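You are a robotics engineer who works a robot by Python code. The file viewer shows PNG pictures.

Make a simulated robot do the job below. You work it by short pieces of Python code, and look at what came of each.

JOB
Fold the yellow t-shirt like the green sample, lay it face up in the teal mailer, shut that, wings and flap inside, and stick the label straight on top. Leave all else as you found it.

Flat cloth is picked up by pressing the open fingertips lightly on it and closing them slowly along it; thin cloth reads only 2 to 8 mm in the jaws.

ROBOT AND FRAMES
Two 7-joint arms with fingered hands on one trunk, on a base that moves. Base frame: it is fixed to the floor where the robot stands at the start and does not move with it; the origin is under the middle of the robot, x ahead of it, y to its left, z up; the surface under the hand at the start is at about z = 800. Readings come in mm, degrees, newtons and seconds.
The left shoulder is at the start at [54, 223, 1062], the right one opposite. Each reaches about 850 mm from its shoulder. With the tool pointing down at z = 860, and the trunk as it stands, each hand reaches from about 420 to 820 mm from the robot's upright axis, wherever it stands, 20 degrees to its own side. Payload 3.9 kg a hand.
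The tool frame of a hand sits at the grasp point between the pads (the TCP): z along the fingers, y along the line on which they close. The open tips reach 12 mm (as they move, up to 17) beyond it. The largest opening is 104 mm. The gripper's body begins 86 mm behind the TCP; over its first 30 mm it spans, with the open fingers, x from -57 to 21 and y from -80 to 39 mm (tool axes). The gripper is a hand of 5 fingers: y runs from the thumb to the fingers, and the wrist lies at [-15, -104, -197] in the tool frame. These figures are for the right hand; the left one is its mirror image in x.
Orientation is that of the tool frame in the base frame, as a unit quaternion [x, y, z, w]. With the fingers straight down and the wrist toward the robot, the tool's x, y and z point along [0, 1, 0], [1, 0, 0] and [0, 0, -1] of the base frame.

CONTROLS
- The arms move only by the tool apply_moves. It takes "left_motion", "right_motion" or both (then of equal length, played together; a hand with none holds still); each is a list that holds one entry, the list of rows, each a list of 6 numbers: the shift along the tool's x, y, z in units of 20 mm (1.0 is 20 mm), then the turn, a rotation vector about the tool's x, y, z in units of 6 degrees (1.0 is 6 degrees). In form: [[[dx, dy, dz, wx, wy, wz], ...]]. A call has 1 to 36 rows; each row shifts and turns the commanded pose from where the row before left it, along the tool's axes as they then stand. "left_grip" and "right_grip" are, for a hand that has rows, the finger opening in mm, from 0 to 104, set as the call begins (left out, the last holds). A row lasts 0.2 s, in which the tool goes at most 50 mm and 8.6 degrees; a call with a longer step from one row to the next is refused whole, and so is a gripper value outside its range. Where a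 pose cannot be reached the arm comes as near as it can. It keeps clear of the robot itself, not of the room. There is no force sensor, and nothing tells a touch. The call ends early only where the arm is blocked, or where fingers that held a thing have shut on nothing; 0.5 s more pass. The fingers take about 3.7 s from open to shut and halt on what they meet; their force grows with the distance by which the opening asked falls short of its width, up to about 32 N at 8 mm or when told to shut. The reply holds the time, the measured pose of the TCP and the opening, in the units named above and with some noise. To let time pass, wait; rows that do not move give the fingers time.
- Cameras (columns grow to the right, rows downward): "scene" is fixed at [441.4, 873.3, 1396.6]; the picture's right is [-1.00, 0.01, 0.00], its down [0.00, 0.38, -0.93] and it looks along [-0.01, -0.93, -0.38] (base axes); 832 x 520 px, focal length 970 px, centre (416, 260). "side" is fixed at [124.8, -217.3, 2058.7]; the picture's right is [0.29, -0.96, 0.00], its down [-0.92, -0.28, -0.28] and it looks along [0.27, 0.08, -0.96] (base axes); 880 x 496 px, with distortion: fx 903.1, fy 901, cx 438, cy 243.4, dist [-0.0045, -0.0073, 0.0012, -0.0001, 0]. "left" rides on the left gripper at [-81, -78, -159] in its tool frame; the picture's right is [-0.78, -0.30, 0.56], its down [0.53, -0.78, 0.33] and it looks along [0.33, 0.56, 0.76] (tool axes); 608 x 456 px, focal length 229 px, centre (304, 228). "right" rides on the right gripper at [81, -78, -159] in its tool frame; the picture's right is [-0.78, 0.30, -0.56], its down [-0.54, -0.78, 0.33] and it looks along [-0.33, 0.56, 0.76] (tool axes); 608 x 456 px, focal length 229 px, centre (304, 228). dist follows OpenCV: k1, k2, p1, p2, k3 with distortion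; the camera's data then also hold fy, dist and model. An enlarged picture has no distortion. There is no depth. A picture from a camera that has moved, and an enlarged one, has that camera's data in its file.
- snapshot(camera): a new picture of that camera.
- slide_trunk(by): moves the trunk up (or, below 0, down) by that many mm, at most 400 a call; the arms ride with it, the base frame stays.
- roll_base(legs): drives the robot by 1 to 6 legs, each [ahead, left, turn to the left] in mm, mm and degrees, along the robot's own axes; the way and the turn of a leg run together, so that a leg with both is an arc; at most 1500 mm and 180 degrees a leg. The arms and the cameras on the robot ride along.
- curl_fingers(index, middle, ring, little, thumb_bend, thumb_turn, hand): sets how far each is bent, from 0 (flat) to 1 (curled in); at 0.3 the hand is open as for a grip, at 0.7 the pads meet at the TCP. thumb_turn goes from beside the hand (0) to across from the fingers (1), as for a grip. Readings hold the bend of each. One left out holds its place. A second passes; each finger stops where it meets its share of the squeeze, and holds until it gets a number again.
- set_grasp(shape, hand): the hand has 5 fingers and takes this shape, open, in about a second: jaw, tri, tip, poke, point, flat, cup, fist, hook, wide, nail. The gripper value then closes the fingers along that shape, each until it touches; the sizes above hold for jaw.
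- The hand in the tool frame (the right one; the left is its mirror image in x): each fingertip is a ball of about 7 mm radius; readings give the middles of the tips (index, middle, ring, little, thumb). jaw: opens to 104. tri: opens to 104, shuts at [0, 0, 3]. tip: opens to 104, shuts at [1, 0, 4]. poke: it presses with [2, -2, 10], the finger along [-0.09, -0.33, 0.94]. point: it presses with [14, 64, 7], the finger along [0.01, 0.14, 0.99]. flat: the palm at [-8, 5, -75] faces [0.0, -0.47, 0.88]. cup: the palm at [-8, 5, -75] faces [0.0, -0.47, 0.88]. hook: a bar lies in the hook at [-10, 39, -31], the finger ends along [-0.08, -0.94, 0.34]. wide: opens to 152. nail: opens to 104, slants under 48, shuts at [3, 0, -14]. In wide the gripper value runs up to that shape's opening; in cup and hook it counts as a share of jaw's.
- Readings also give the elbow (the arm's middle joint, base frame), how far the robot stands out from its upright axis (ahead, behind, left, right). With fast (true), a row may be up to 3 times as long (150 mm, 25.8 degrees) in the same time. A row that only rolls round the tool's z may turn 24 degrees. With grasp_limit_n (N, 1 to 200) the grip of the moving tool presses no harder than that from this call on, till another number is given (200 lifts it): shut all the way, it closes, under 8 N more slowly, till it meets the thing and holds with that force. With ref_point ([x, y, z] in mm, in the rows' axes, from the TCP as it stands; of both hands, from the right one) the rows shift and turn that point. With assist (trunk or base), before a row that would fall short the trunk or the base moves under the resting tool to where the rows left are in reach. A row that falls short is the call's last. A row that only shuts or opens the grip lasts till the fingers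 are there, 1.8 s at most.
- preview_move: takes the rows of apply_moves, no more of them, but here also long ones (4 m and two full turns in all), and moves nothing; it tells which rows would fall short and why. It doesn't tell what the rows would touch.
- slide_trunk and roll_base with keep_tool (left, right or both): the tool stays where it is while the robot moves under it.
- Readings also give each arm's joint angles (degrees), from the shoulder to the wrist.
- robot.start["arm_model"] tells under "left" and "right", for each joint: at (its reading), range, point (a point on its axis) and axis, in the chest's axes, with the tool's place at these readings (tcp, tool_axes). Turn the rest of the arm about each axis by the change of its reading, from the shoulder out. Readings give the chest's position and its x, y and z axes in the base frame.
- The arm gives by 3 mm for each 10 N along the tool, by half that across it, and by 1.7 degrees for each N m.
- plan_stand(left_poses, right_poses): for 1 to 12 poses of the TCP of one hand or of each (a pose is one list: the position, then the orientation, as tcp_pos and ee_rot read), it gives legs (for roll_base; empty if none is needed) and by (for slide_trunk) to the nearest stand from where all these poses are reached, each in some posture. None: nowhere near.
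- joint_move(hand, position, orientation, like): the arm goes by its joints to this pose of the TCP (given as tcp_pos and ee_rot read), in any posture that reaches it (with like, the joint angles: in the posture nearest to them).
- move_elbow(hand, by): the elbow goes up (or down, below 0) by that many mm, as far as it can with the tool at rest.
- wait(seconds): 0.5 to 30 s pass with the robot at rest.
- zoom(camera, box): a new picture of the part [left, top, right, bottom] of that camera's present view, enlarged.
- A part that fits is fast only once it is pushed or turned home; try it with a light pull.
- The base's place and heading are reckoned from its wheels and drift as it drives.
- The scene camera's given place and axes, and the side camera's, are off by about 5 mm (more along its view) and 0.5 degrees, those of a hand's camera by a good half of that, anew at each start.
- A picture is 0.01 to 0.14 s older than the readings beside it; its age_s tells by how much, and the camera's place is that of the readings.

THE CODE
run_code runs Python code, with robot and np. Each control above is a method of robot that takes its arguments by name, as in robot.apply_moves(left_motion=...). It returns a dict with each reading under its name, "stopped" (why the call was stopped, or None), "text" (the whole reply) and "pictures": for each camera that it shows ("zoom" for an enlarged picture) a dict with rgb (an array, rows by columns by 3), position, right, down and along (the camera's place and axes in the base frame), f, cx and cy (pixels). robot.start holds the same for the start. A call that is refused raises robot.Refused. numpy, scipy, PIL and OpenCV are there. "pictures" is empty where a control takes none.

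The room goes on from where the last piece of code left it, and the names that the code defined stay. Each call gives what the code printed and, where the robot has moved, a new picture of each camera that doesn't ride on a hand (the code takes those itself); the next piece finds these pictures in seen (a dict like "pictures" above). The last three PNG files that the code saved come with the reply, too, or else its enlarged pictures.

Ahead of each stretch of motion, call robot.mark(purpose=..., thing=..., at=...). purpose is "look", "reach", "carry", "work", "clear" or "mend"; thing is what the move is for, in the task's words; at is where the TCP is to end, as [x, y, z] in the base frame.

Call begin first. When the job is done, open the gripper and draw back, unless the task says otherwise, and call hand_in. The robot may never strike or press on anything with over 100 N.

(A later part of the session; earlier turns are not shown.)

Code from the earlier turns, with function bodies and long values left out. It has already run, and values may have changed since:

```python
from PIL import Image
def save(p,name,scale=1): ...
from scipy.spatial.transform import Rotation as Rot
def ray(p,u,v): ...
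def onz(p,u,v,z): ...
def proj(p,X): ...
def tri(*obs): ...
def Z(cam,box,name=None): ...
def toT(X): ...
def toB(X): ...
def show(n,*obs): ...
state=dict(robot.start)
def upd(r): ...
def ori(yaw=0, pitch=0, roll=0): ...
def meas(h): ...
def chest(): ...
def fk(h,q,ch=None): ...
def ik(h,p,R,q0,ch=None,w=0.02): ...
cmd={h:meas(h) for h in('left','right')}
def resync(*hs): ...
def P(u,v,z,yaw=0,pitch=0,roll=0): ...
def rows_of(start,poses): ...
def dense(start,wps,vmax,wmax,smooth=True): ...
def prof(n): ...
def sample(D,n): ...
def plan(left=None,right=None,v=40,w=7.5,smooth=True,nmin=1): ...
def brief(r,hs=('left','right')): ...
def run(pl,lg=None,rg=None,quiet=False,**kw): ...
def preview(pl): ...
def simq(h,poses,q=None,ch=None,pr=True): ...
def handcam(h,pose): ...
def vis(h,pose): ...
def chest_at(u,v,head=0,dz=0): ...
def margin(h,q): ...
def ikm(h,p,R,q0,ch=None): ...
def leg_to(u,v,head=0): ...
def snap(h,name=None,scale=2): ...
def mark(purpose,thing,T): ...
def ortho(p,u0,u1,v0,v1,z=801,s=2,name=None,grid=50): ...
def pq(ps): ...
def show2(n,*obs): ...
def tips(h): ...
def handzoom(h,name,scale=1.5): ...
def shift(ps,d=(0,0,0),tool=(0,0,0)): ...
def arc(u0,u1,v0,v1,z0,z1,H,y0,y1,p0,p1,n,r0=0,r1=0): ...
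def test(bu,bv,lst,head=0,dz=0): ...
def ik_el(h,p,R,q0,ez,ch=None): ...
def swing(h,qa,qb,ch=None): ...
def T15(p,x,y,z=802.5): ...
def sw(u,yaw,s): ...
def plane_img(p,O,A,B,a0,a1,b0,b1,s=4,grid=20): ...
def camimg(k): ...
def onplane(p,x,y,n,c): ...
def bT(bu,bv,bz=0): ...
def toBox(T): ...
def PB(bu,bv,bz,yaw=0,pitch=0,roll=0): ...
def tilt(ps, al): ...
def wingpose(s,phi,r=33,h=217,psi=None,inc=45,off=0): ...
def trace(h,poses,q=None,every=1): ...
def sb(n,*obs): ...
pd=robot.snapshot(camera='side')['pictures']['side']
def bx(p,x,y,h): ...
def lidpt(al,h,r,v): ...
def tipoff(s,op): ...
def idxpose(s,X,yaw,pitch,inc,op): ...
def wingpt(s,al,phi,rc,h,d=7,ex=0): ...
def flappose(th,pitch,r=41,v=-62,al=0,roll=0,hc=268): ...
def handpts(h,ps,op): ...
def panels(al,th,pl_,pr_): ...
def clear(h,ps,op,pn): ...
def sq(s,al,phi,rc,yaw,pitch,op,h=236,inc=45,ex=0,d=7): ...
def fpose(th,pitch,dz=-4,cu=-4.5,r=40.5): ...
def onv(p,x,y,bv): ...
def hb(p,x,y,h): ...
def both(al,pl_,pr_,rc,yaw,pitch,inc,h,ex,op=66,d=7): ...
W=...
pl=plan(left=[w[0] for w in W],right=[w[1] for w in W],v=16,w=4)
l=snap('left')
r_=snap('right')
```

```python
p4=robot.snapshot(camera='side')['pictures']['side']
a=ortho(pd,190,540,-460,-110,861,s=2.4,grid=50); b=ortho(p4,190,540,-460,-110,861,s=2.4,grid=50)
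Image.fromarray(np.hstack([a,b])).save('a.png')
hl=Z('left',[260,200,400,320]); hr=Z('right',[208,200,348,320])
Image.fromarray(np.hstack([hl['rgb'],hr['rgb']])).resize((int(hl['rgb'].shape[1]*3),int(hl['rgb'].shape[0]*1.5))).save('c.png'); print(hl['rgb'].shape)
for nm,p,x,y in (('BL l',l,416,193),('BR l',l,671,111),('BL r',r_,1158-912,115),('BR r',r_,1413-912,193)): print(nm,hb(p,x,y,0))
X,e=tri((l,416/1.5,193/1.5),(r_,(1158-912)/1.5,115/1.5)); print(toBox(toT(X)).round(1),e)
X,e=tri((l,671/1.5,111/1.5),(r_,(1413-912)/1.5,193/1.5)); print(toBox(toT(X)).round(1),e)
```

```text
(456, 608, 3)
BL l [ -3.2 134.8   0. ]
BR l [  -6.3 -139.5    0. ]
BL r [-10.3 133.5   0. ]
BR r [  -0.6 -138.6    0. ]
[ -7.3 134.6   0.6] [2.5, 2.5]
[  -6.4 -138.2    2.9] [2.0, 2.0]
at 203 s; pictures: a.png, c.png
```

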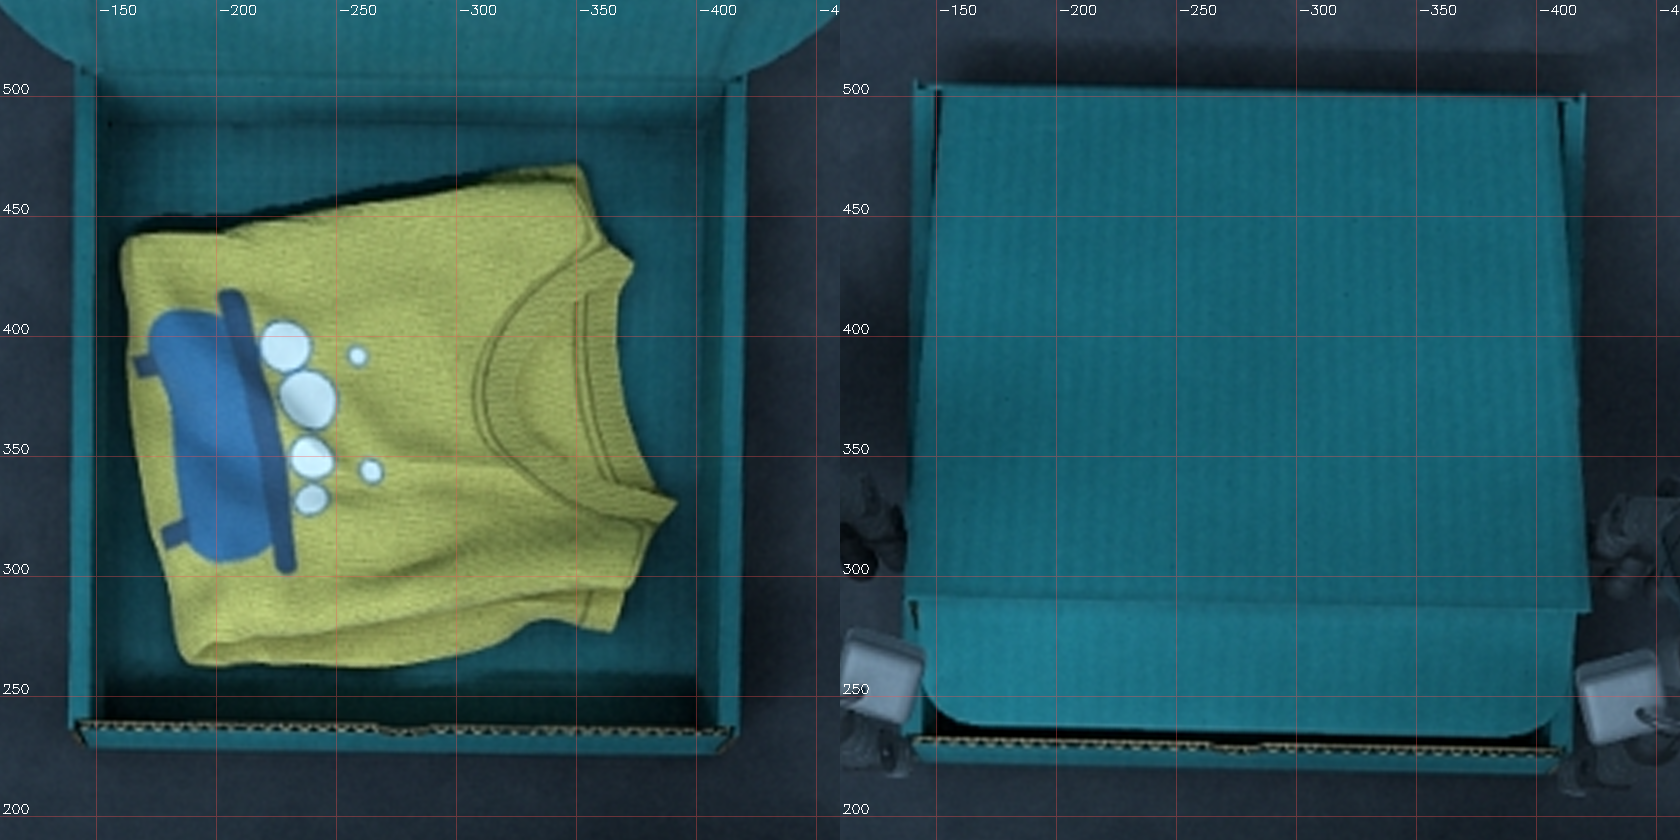

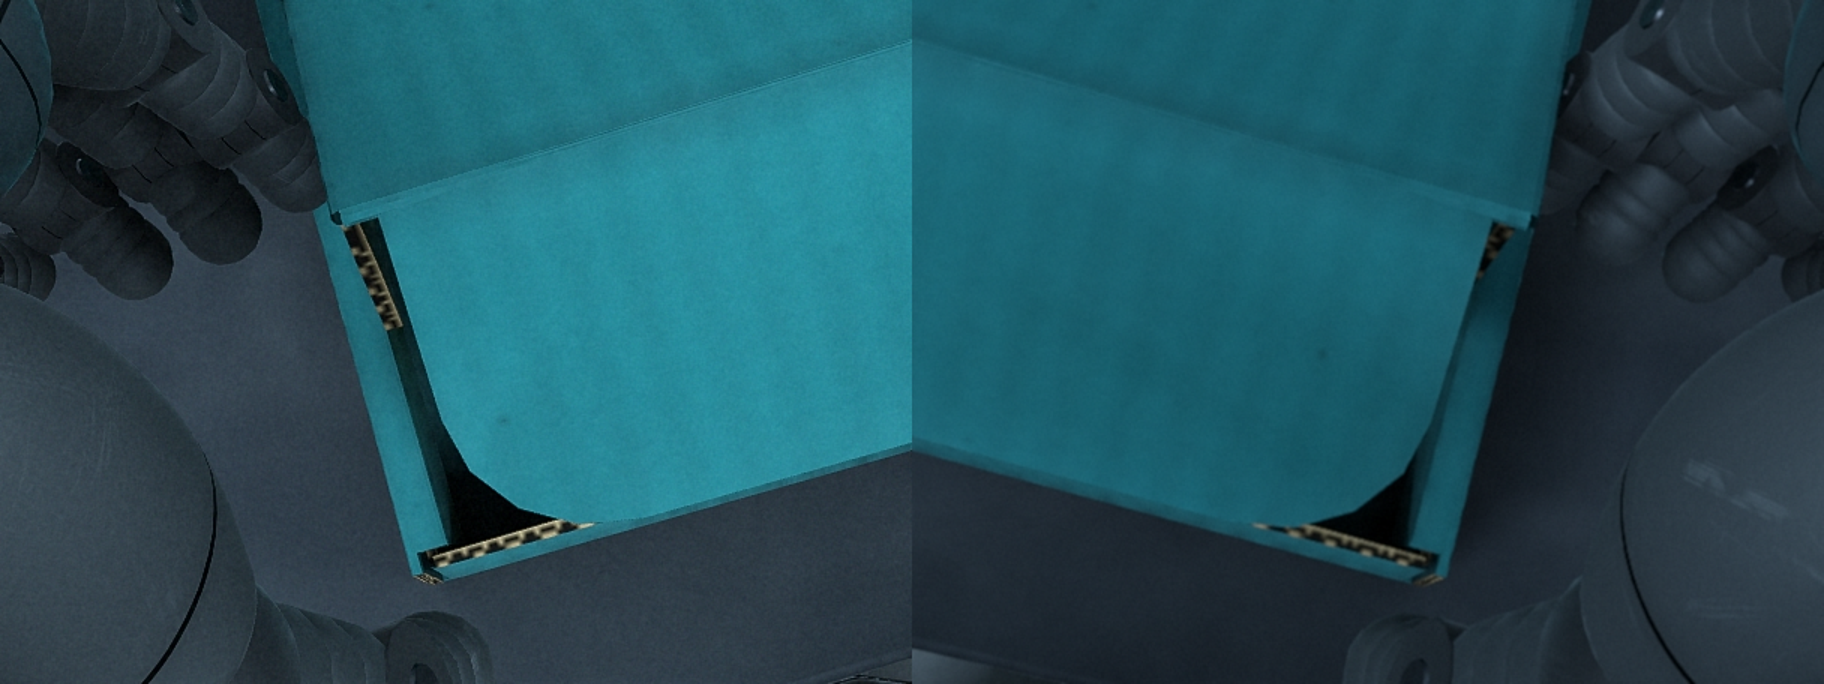

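```python
for nm,p,pts in (('l',hl,[(435,560),(590,525)]),('r',hr,[(1430-912,562),(1260-912,526)])):
    for x,y in pts: print(nm,hb(p,x,y,0))
BX=dict(o=np.array([488.2,-285.6,861.]),a=-1.9)
def tolid(X,al):
    a=np.radians(al); du=2.5-X[0]; return np.array([du*np.sin(a)+X[2]*np.cos(a),du*np.cos(a)-X[2]*np.sin(a),X[1]])
for h,s in (('left',1),('right',-1)):
    X=toBox(toT(cmd[h][0]+cmd[h][1]@tipoff(s,66))); print(h,X.round(1),tolid(X,61.7).round(1))
def thumbpose(X,pitch,op,yaw=0,roll=0):
    p,R=PB(*X,yaw,pitch,roll); return p-R@np.array([0,-(8+op/2),2.5]),R
def flappt(al,th,rt,v=0,d=7.5):
    t=np.radians(th); return lidpt(al,268+rt*np.cos(t)+d*np.sin(t),rt*np.sin(t)-d*np.cos(t),v)
Lt=[thumbpose(flappt(75,62,43,d=18),14,90),thumbpose(flappt(75,62,43),14,90),thumbpose(flappt(75,101,38),16,90),thumbpose(flappt(80.7,101,38),19,90)]
trace('left',Lt)
for p,(al,th) in zip(Lt,((75,62),(75,62),(75,101),(80.7,101))): print(clear('left',p,90,panels(al,th,90,90)))
for roll in (15,22,-15,-22):
    Rb=PB(14,0,-16,86,0,roll); print(roll,[ (n,p.round()) for n,p,r in handpts('right',Rb,66) if n in('wr','cam')])
```

```text
l [-274.8  132.4    0. ]
l [-276.4  100.     0. ]
r [-272.5 -139.8    0. ]
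r [-274.7 -104.3    0. ]
left [-211.5  132.5   80.5] [226.6  30.6 132.5]
right [-212.9 -128.8   80.5] [ 227.8   31.2 -128.8]
  l 0 [-248.    0.   65.] [ 101.   12. -120.  130.   35.  -92.  128.] e0 wrist [-397.   15.  232.] elb [-289.  261.  371.]
  l 1 [-240.    0.   58.] [ 100.   12. -120.  128.   34.  -91.  127.] e0 wrist [-389.   15.  224.] elb [-289.  262.  368.]
  l 2 [-216.    0.   49.] [  99.   12. -123.  124.   31.  -88.  127.] e0 wrist [-371.   15.  210.] elb [-288.  263.  363.]
  l 3 [-219.    0.   25.] [  95.   10. -126.  123.   24.  -91.  130.] e0 wrist [-382.   15.  177.] elb [-285.  251.  340.]
lid:m 12, flap:t 10
lid:m 7, flap:t -1
lid:t 3, flap:t -1, wall:t 25
lid:t 1, flap:t -1, wall:t -1
15 [('cam', array([-28., -75., 159.])), ('wr', array([  72., -108.,  170.]))]
22 [('cam', array([ -7., -77., 162.])), ('wr', array([  94., -110.,  161.]))]
-15 [('cam', array([-111.,  -69.,  117.])), ('wr', array([ -30., -101.,  178.]))]
-22 [('cam', array([-126.,  -68.,  101.])), ('wr', array([ -53., -100.,  172.]))]
at 203 s; pictures: none, as the robot has not moved
```

```python
from scipy.spatial import cKDTree
def panels2(al,th,a=89,b=89):
    pn=panels(al,th,a,b); pn['rear']=cKDTree(np.array([[0.5,v,z] for v in np.arange(-136,137,2) for z in np.arange(-1,-58,-2)])); return pn
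Rb=PB(20,0,-14,86,0,-18)
print(clear('right',Rb,66,panels2(75,62)), [(n,p.round()) for n,p,r in handpts('right',Rb,66) if n in('i','t') ][::5])
W=[both(69,91,91,31,5,-12,22,227.5,3.3),both(76,91,91,31,5,-12,22,227.5,3.3)]
relL=shift(W[-1][0],(0,14,3)); relR=shift(W[-1][1],(0,-14,3))
Rw=[relR,PB(-215,-165,85,10,-8,14),PB(-90,-100,85,50,-4,-4),PB(15,-15,40,82,0,-16),Rb]
Lw=[relL,PB(-268,150,85,4,-2,-16),PB(-262,70,90,1,9,-5),Lt[0]]
sv=dict(cmd); cmd['left'],cmd['right']=relL,relR
pl=plan(left=Lw[1:],right=Rw[1:],v=40,w=8); cmd.update(sv)
n=len(pl['left']); print(n)
for al in (76,70):
  pn=panels2(al,62)
  for i in range(n): print(al,i,'L',toBox(toT(pl['left'][i][0])).round(),clear('left',pl['left'][i],min(90,66+5*i),pn),'| R',toBox(toT(pl['right'][i][0])).round(),clear('right',pl['right'][i],66,pn))
trace('right',[w[1] for w in W]+pl['right'],every=3); trace('left',[w[0] for w in W]+pl['left'],every=3)
```

```text
lid:i -1, rear:i 1 [('i', array([ 18.,  40., -19.])), ('t', array([ 18., -41., -16.])), ('t', array([  3., -38.,  29.]))]
16
76 0 L [-266.  149.   43.] lid:i 15, flap:t 28, wl:i 9, wall:i 28 | R [-257. -151.   46.] lid:i 14, flap:t 28, wr:i 10
76 1 L [-267.  149.   55.] lid:i 12, wl:i 10 | R [-241. -157.   66.] lid:i 14, wr:i 14
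76 2 L [-268.  150.   70.] lid:i 12, wl:i 12 | R [-221. -163.   84.] lid:i 29, wr:i 29
76 3 L [-268.  150.   82.] lid:i 19, wl:i 20 | R [-201. -167.   85.] 
76 4 L [-268.  149.   86.] lid:i 24, wl:i 24 | R [-181. -162.   85.] 
76 5 L [-267.  140.   87.] lid:i 24, wl:i 24 | R [-160. -150.   85.] 
76 6 L [-267.  124.   88.] lid:m 23, wl:m 23 | R [-138. -135.   85.] 
76 7 L [-265.  108.   89.] lid:m 24, wl:m 25 | R [-116. -119.   85.] 
76 8 L [-264.   92.   90.] lid:m 27, wl:r 29 | R [ -94. -102.   85.] 
76 9 L [-263.   76.   90.] lid:m 30 | R [-69. -86.  83.] 
76 10 L [-261.   60.   89.]  | R [-39. -66.  76.] 
76 11 L [-258.   44.   86.] lid:m 30 | R [-12. -44.  65.] 
76 12 L [-255.   29.   81.] lid:m 26, flap:t 29 | R [  9. -25.  51.] 
76 13 L [-252.   15.   74.] lid:m 21, flap:t 22 | R [17. -9. 28.] lid:i 18, rear:i 20
76 14 L [-249.    5.   68.] lid:m 17, flap:t 15 | R [19. -2. -1.] lid:t 4, rear:t 6
76 15 L [-248.    0.   65.] lid:m 15, flap:t 12 | R [ 20.   0. -14.] lid:i -1, rear:i 1
70 0 L [-266.  149.   43.] lid:i2 21, wl:i 8, wall:i 28 | R [-257. -151.   46.] lid:i 21, flap:t 28, wr:i 10
70 1 L [-267.  149.   55.] lid:i 19, wl:i 9 | R [-241. -157.   66.] lid:i 15, wr:i 13
70 2 L [-268.  150.   70.] lid:i 14, wl:i 10 | R [-221. -163.   84.] lid:i 16, wr:i 17
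70 3 L [-268.  150.   82.] lid:i 11, wl:i 11 | R [-201. -167.   85.] lid:i 19, wr:i 19
70 4 L [-268.  149.   86.] lid:i 10, wl:i 10 | R [-181. -162.   85.] lid:i 18, wr:i 18
70 5 L [-267.  140.   87.] lid:i 2, wl:i 3 | R [-160. -150.   85.] lid:i 21, wr:i 21
70 6 L [-267.  124.   88.] lid:i 1, flap:i 27, wl:m 2 | R [-138. -135.   85.] lid:i 28, wr:t 29
70 7 L [-265.  108.   89.] lid:m 0, flap:m 27, wl:m 3 | R [-116. -119.   85.] lid:t 26, wr:t 26
70 8 L [-264.   92.   90.] lid:m 3, flap:r 28, wl:r 6 | R [ -94. -102.   85.] lid:t 30
70 9 L [-263.   76.   90.] lid:m 5, flap:t 27, wl:r 19 | R [-69. -86.  83.] 
70 10 L [-261.   60.   89.] lid:m 7, flap:t 24, wl:l 29 | R [-39. -66.  76.] 
70 11 L [-258.   44.   86.] lid:m 6, flap:t 19 | R [-12. -44.  65.] 
70 12 L [-255.   29.   81.] lid:m 3, flap:t 12 | R [  9. -25.  51.] 
70 13 L [-252.   15.   74.] lid:m -1, flap:t 6 | R [17. -9. 28.] lid:i 18, rear:i 20
70 14 L [-249.    5.   68.] lid:m -5, flap:t 3 | R [19. -2. -1.] lid:t 4, rear:t 6
70 15 L [-248.    0.   65.] lid:m -7, flap:t 2 | R [ 20.   0. -14.] lid:i -1, rear:i 1
  r 0 [-260. -134.   62.] [  94.   57. -110.  135.   50.  -58.  105.] e0 wrist [-333. -216.  257.] elb [-406. -500.  332.]
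  r 3 [-241. -157.   66.] [  97.   60. -111.  131.   56.  -54.   90.] e0 wrist [-310. -236.  264.] elb [-417. -508.  342.]
  r 6 [-181. -162.   85.] [ 102.   54. -112.  117.   70.  -48.   55.] e0 wrist [-244. -236.  287.] elb [-393. -488.  363.]
  r 9 [-116. -119.   85.] [ 101.   40. -110.  101.   81.  -44.   25.] e0 wrist [-174. -190.  289.] elb [-340. -431.  367.]
  r 12 [-39. -66.  76.] [  93.   27. -103.   77.   95.  -42.  -15.] e0 wrist [ -98. -147.  276.] elb [-300. -364.  336.]
  r 15 [17. -9. 28.] [ 81.  11. -91.  48. 106. -45. -61.] e0 wrist [ -37. -108.  221.] elb [-283. -278.  272.]
  r 17 [ 20.   0. -14.] [ 76.   7. -90.  40. 108. -44. -71.] e0 wrist [ -34. -101.  178.] elb [-287. -254.  246.]
  l 0 [-260.  134.   62.] [ 106.   58. -124.  133.   52.  -49.  103.] e0 wrist [-333.  216.  257.] elb [-432.  481.  366.]
  l 3 [-267.  149.   55.] [ 105.   62. -125.  136.   46.  -50.  103.] e0 wrist [-348.  226.  249.] elb [-446.  490.  359.]
  l 6 [-268.  149.   86.] [ 108.   61. -124.  142.   40.  -60.  106.] e0 wrist [-373.  209.  274.] elb [-444.  488.  370.]
  l 9 [-265.  108.   89.] [  99.   48. -113.  142.   35.  -76.  110.] e6 wrist [-381.  148.  272.] elb [-380.  440.  351.]
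  l 12 [-261.   60.   89.] [  96.   32. -111.  140.   33.  -90.  116.] e0 wrist [-397.   88.  264.] elb [-326.  371.  344.]
  l 15 [-252.   15.   74.] [  93.   20. -111.  133.   31.  -97.  119.] e0 wrist [-398.   33.  242.] elb [-297.  306.  329.]
  l 17 [-248.    0.   65.] [  92.   16. -112.  130.   30.  -98.  119.] e0 wrist [-397.   15.  232.] elb [-291.  284.  322.]
at 203 s; pictures: none, as the robot has not moved
```

```python
pl=plan(left=[w[0] for w in W],right=[w[1] for w in W],v=16,w=4)
mark('work','lid of the teal mailer',toT(pl['right'][-1][0]))
r=run(pl)
pz0=Z('scene',[260,220,620,490],'b.png')
mark('clear','wings of the teal mailer',toT(relR[0]))
r=run(plan(left=[relL],right=[relR],v=8))
pz=Z('scene',[260,220,620,490],'a.png')
l=snap('left'); r_=snap('right')
Image.fromarray(np.hstack([l['rgb'],r_['rgb']])).resize((1824,684)).save('c.png')
```

```text
t 204.5 stopped: None
  left T [ 226.9 -140.5  896.4] err [-0.8  2.3  1.3] 0.3deg open 65.9 q [ 101.   59. -124.  133.   44.  -48.  106.] elbow [  73.  210. 1212.]
  right T [ 218.2 -412.1  896.2] err [-0.5 -1.2  1.1] 0.5deg open 67.0 q [  90.   56. -112.  134.   43.  -57.  109.] elbow [  71. -772. 1181.]
t 206.2 stopped: None
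  left T [ 227.3 -127.1  898. ] err [-0.4  1.6 -0.1] 0.2deg open 64.4 q [ 100.   63. -123.  133.   47.  -48.  101.] elbow [  57.  220. 1205.]
  right T [ 218.8 -424.6  898.4] err [0.1 0.3 0.3] 0.2deg open 67.7 q [  91.   59. -112.  134.   45.  -56.  105.] elbow [  57. -781. 1183.]
at 206 s; pictures: scene, side, b.png, a.png, c.png
```

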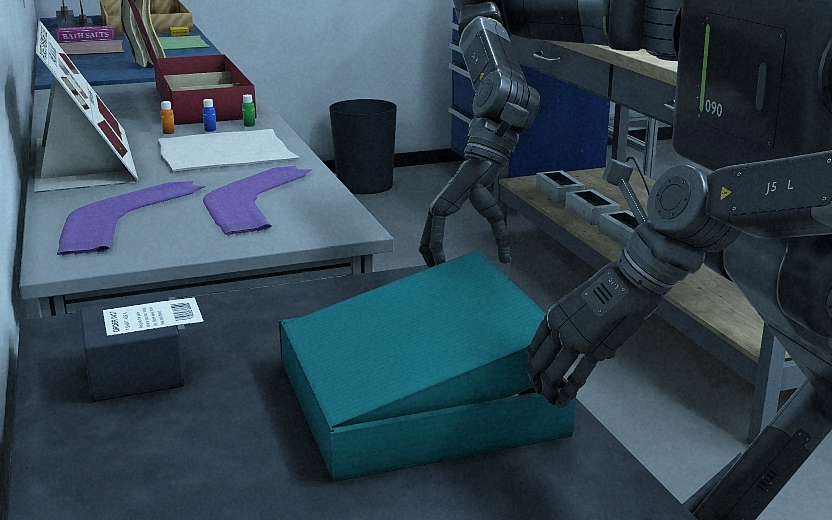

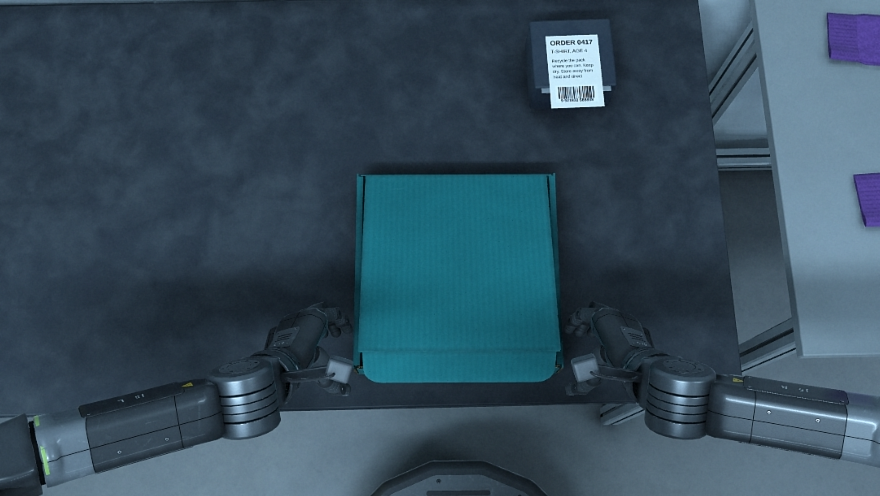

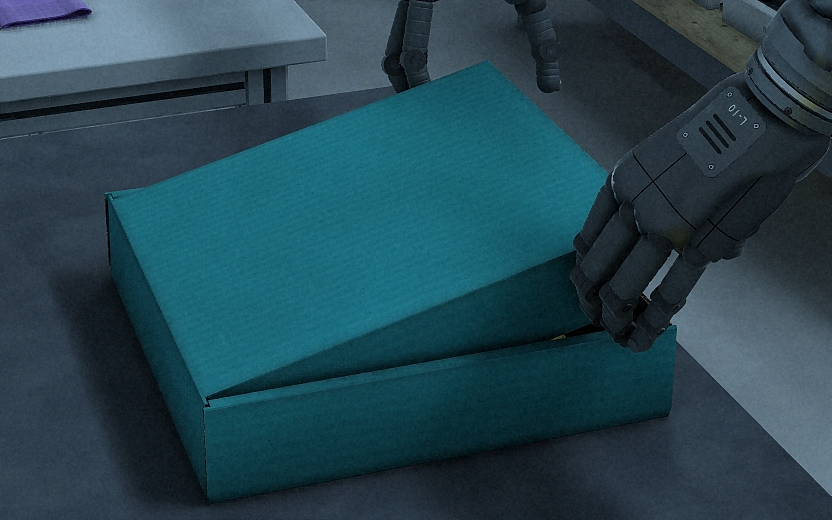

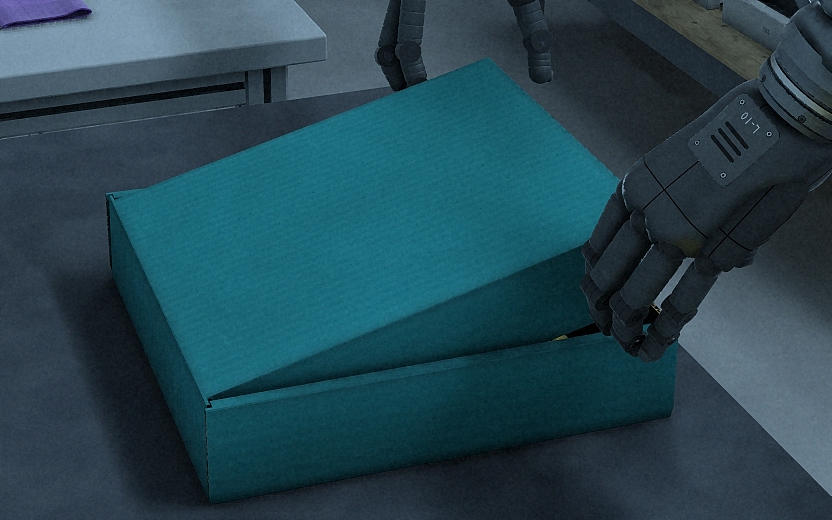

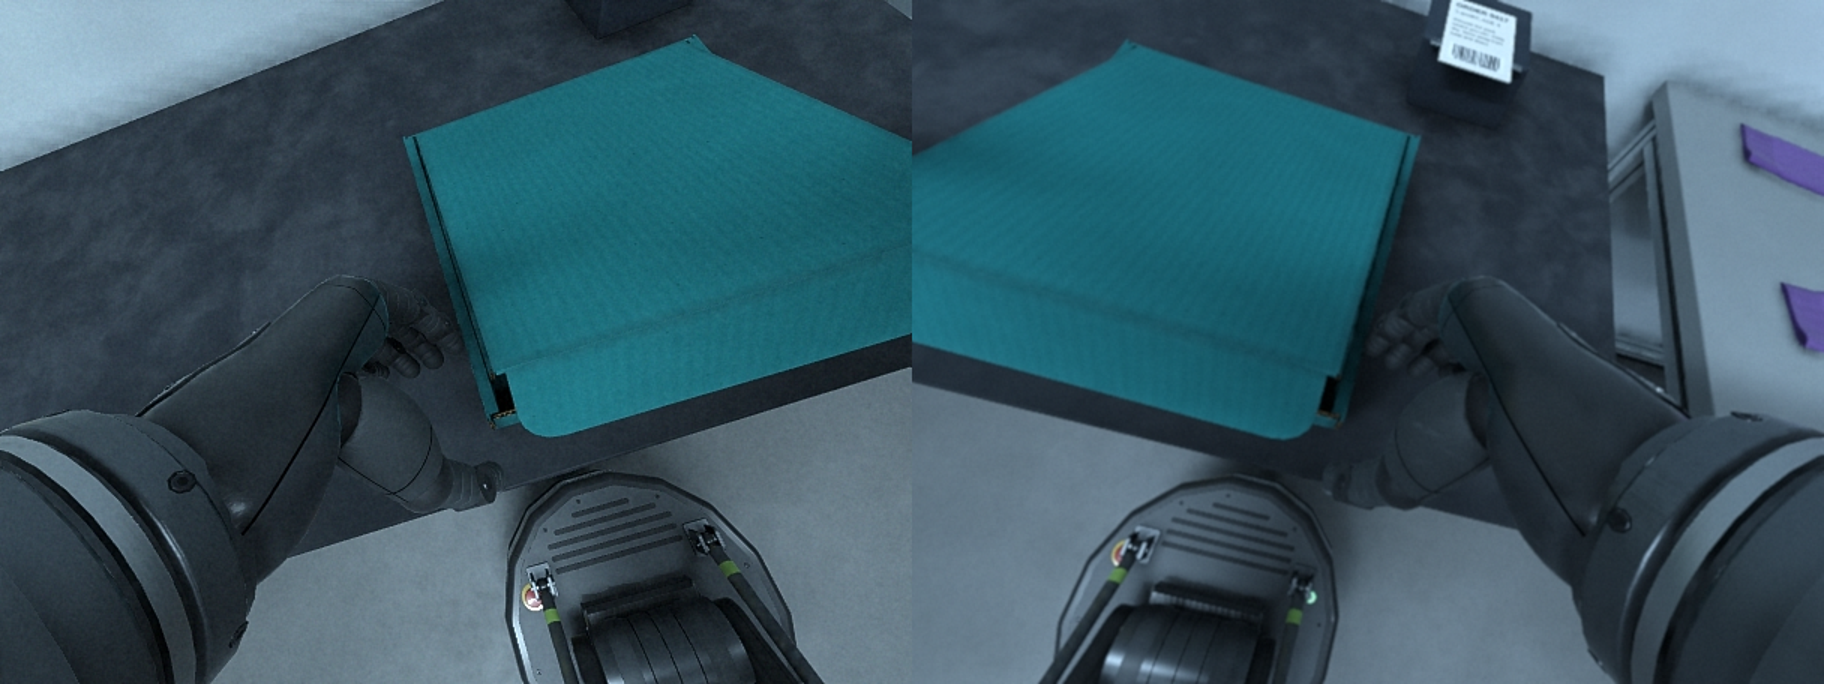

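```python
Rb=PB(23,0,-14,86,0,-18)
Rw=[PB(-215,-165,85,10,-8,14),PB(-90,-100,82,50,-4,-4),PB(20,-15,42,82,0,-16),Rb]
Lt0=thumbpose(flappt(75.5,62,43,v=1,d=17),14,90)
Lw=[PB(-256,148,86,4,-12,-18),PB(-252,75,92,1,-4,-6),PB(-252,18,82,0,9,0),Lt0]
pl=plan(left=Lw,right=Rw,v=40,w=8)
n=len(pl['left']); print(n)
pn=panels2(75,62)
for i in range(n): print(i,'L',clear('left',pl['left'][i],min(90,66+5*i),pn),'| R',clear('right',pl['right'][i],66,pn))
preview(pl)
```

```text
16
0 L lid:i 16, flap:t 26, wl:i 9, wall:i 28 | R lid:i 15, flap:t 26, wr:i 10
1 L lid:i 13, wl:i 9 | R lid:i 13, wr:i 13
2 L lid:i 9, wl:i 10 | R lid:i 26, wr:i 26
3 L lid:i 15, wl:i 16 | R 
4 L lid:i 15, wl:i 15 | R 
5 L lid:m 14, wl:m 14 | R 
6 L lid:m 15, wl:m 16 | R 
7 L lid:m 17, wl:r 19 | R 
8 L lid:m 19, wl:r 29 | R 
9 L lid:m 22 | R 
10 L lid:m 23 | R 
11 L lid:m 23 | R 
12 L lid:m 23 | R 
13 L lid:m 19, flap:t 22 | R lid:t 21, rear:t 23
14 L lid:m 12, flap:t 12 | R lid:t 7, rear:t 9
15 L lid:m 9, flap:t 7 | R lid:i 2, rear:i 4
every row is in reach
left fingertips at the last pose, as now bent (base frame): [[354.0, -181.0, 929.0], [349.0, -165.0, 929.0], [345.0, -148.0, 933.0], [340.0, -135.0, 946.0], [277.0, -197.0, 911.0]]
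right fingertips at the last pose, as now bent (base frame): [[562.0, -73.0, 842.0], [578.0, -70.0, 847.0], [591.0, -66.0, 856.0], [601.0, -62.0, 873.0], [585.0, -151.0, 845.0]]
at 206 s; pictures: scene, side
```

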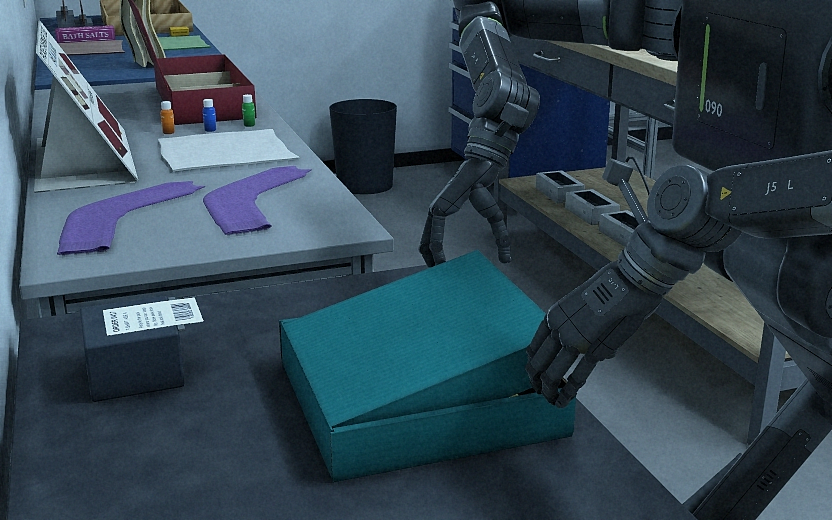

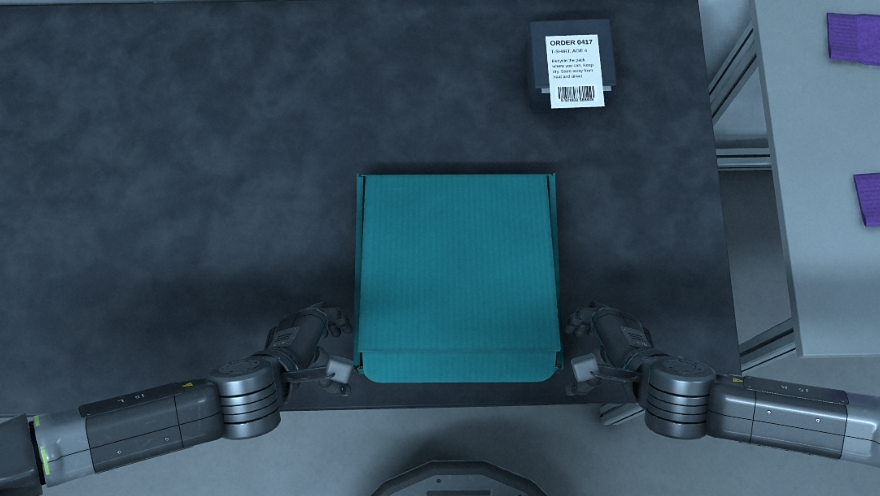

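```python
mark('reach','front flap of the teal mailer',toT(Lt0[0]))
r=run(pl,lg=90,grasp_limit_n=200)
for h in ('left','right'): print(h,[toBox(toT(t)).round(1) for t in tips(h)])
pz=Z('scene',[240,200,620,490],'a.png')
pz2=Z('scene',[470,250,610,420],'b.png')
l=snap('left'); r_=snap('right')
Image.fromarray(np.hstack([l['rgb'],r_['rgb']])).resize((1824,684)).save('c.png')
```

```text
t 210.6 stopped: None
  left T [ 241.4 -275.2  923.2] err [0.8 1.2 0.1] 0.3deg open 86.9 q [  99.   12. -119.  130.   34.  -94.  128.] elbow [ 209.  -12. 1226.]
  right T [ 511.9 -285.4  847.6] err [0.7 0.9 0.6] 0.1deg open 67.7 q [ 78.   7. -92.  40. 111. -43. -71.] elbow [ 196. -529. 1112.]
left [array([-196. ,   -3.2,   71.5]), array([-195.6,   13.6,   70.8]), array([-196.6,   29.9,   74.7]), array([-203.1,   45.8,   89.3]), array([-298.4,    1.5,   46.4])]
right [array([ 21.7,  41.4, -18.9]), array([ 38.3,  40.3, -13.2]), array([51.9, 39.9, -4.1]), array([62.4, 41.7, 12.2]), array([ 21.6, -39.9, -15.9])]
at 211 s; pictures: scene, side, a.png, b.png, c.png
```

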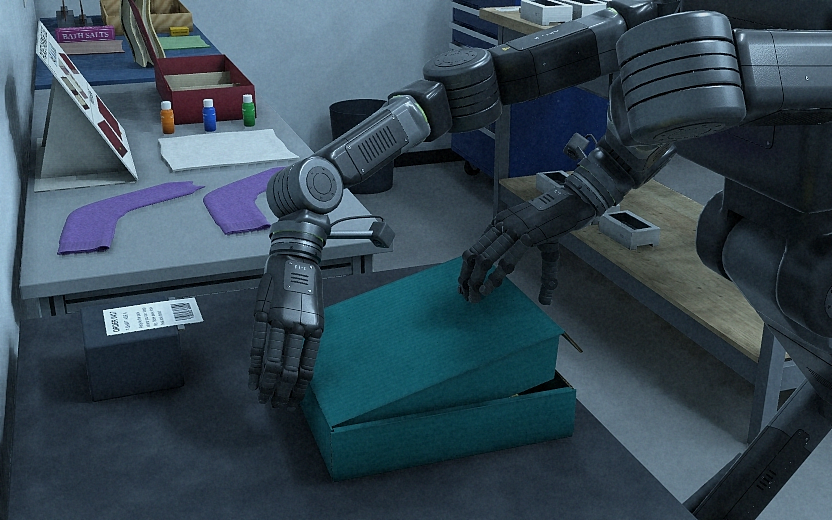

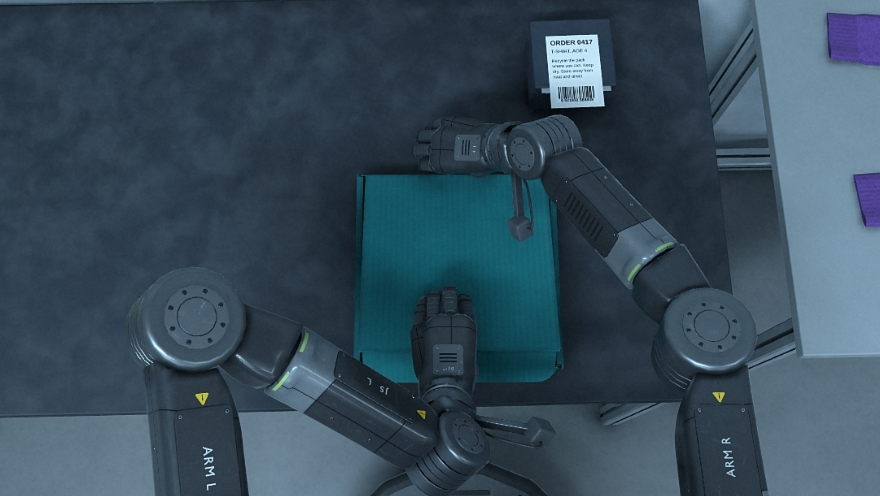

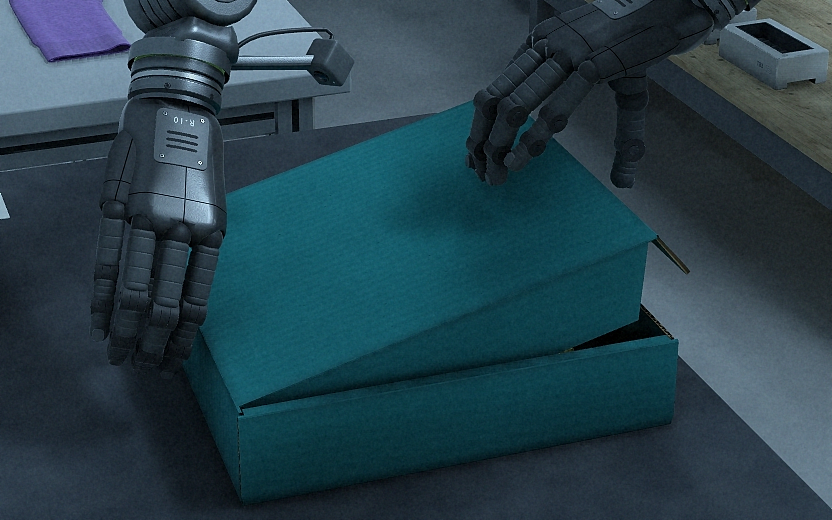

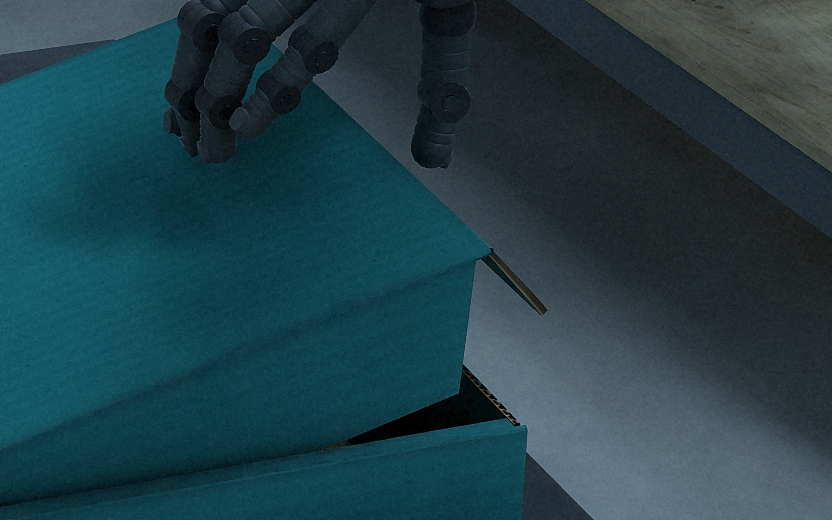

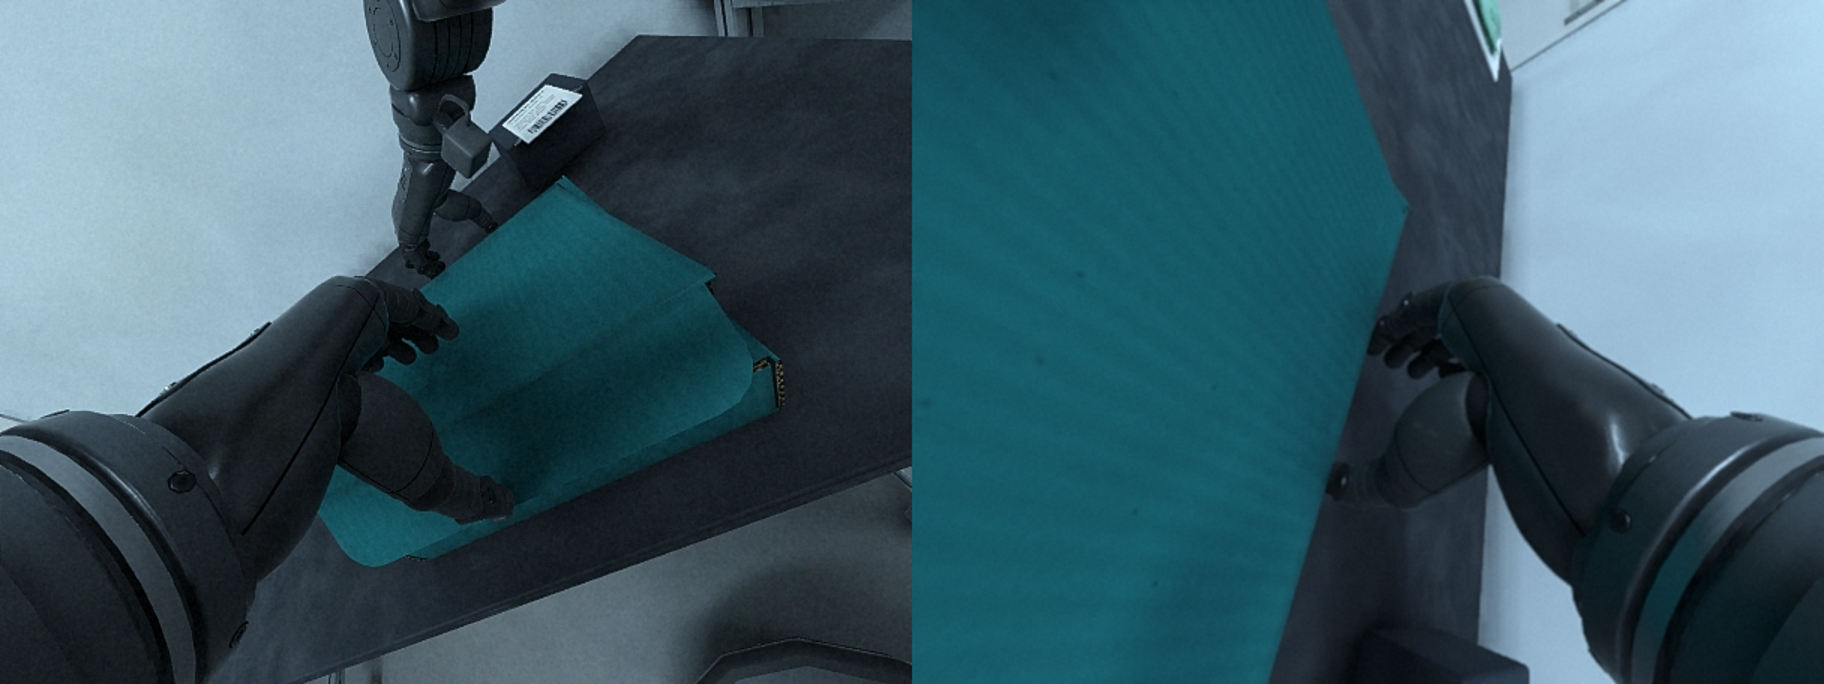

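```python
a=np.radians(BX['a']); nv=toB([-np.sin(a),np.cos(a),0])
print('crease',onv(pz2,490,251,127).round(1),'tip',onv(pz2,546,313,103).round(1),'wall corner',onv(pz2,526,427,139).round(1),'wall top',onv(pz2,517,423,128).round(1),'thumb',onv(pz2,431,150,1.5).round(1))
print('rear edge',[hb(r_,x-912,y,1) for x,y in ((1404,222),(1345,425),(1272,675))])
print('left cam: crease corner',hb(l,716,273,67),'wall corner',hb(l,778,360,0), 'BR',hb(l,564,177,0))
hz=Z('right',[240,180,380,360],'c.png')
hz2=Z('left',[280,280,420,385],'b.png')
```

```text
crease [-256.7  127.    66.6] tip [-293.1  103.    24.4] wall corner [-269.4  139.    -0.2] wall top [-271.4  128.    -4.8] thumb [-290.7    1.5   46.7]
rear edge [array([ -1.9, 121.8,   1. ]), array([  0.9, -21.2,   1. ]), array([   2.4, -108.5,    1. ])]
left cam: crease corner [-259.9 -127.5   67. ] wall corner [-271.2 -138.6    0. ] BR [  -1.5 -137.4    0. ]
at 211 s; pictures: c.png, b.png
```

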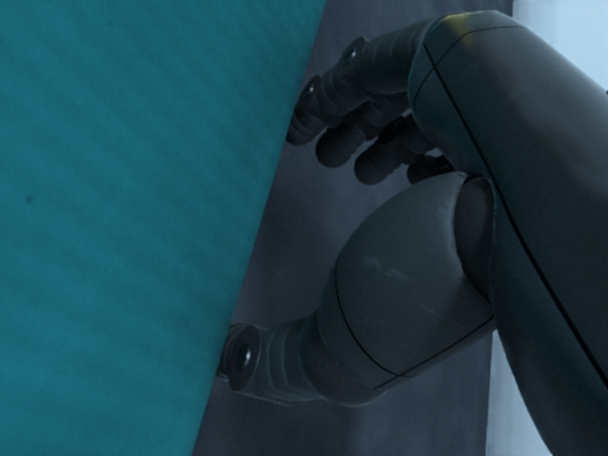

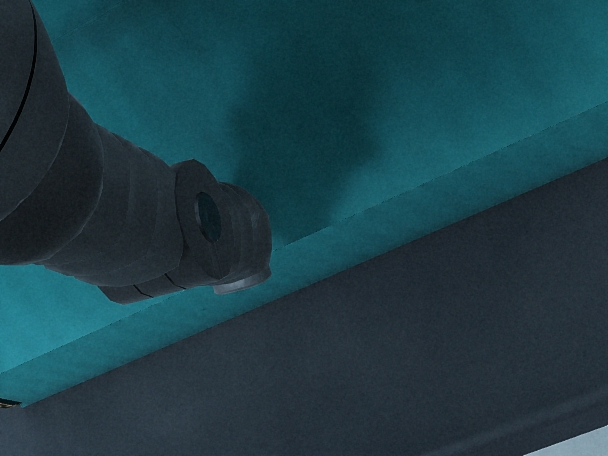

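```python
def Lth(al,th,rt,ex,pitch):
    X=flappt(al,th,rt,v=1); a=np.radians(al); X=X+ex*np.array([np.sin(a),0,-np.cos(a)]); return thumbpose(X,pitch,88)
Lw=[Lth(75.5,64,43,0,14),Lth(75.5,76,41.5,2.5,15),Lth(75.5,88,40,5,16),Lth(75.5,100,38.5,7,17)]
Rw=[PB(17,0,-14,86,0,-18),PB(15.5,0,-14,86,0,-18),PB(14,0,-14,86,0,-18),PB(13,0,-14,86,0,-18)]
# sync by hand: approach 3 rows, push 7 rows
def lerp(p,q,t): return p[0]*(1-t)+q[0]*t, (Rot.from_rotvec(Rot.from_matrix(q[1]@p[1].T).as_rotvec()*t).as_matrix()@p[1])
def chain(p0,wps,ns):
    out=[]
    for w,n in zip(wps,ns):
        out+=[lerp(p0,w,(i+1)/n) for i in range(n)]; p0=w
    return out
ns=[3,2,2,3]
pl={'left':chain(cmd['left'],Lw,ns),'right':chain(cmd['right'],Rw,ns)}
for p,th in zip(Lw,(64,76,88,100)): print(clear('left',p,88,panels2(75.5,th)))
mark('work','front flap of the teal mailer',toT(Lw[-1][0]))
r=run(pl)
for h in ('left','right'): print(h,[toBox(toT(t)).round(1) for t in tips(h)],state[h+'_fingertips'][4])
pz=Z('scene',[240,200,620,490],'a.png')
pz2=Z('scene',[470,280,610,420],'b.png')
l=snap('left'); r_=snap('right')
Image.fromarray(np.hstack([l['rgb'],r_['rgb']])).resize((1824,684)).save('c.png')
```

```text
lid:m 4, flap:t -1
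lid:m 2, flap:t -3, wall:t 28
lid:m 3, flap:t -6, wall:t 23
lid:t -2, flap:t -7, wall:t 22
t 213.0 stopped: None
  left T [ 274.4 -276.7  905.9] err [-2.3  0.8 -0.3] 0.5deg open 89.6 q [  98.   13. -123.  125.   29.  -89.  126.] elbow [ 209.  -10. 1217.]
  right T [ 502.9 -286.3  847.7] err [ 1.7 -0.3  0.7] 0.3deg open 64.1 q [ 78.   9. -94.  45. 109. -42. -67.] elbow [ 195. -542. 1114.]
left [array([-163.4,   -3.9,   56.3]), array([-162.9,   12.9,   55.6]), array([-164. ,   29.2,   59.4]), array([-170.5,   44.7,   74.3]), array([-267.3,    1.4,   27.1])] [-0.3, -56.2, 1.9]
right [array([ 13.5,  38.9, -17.9]), array([ 29.6,  39.1, -13.2]), array([43.1, 38.7, -4. ]), array([53.6, 40.4, 12.3]), array([ 13.1, -40.3, -16. ])] [-0.5, -40.1, 3.0]
at 213 s; pictures: scene, side, a.png, b.png, c.png
```

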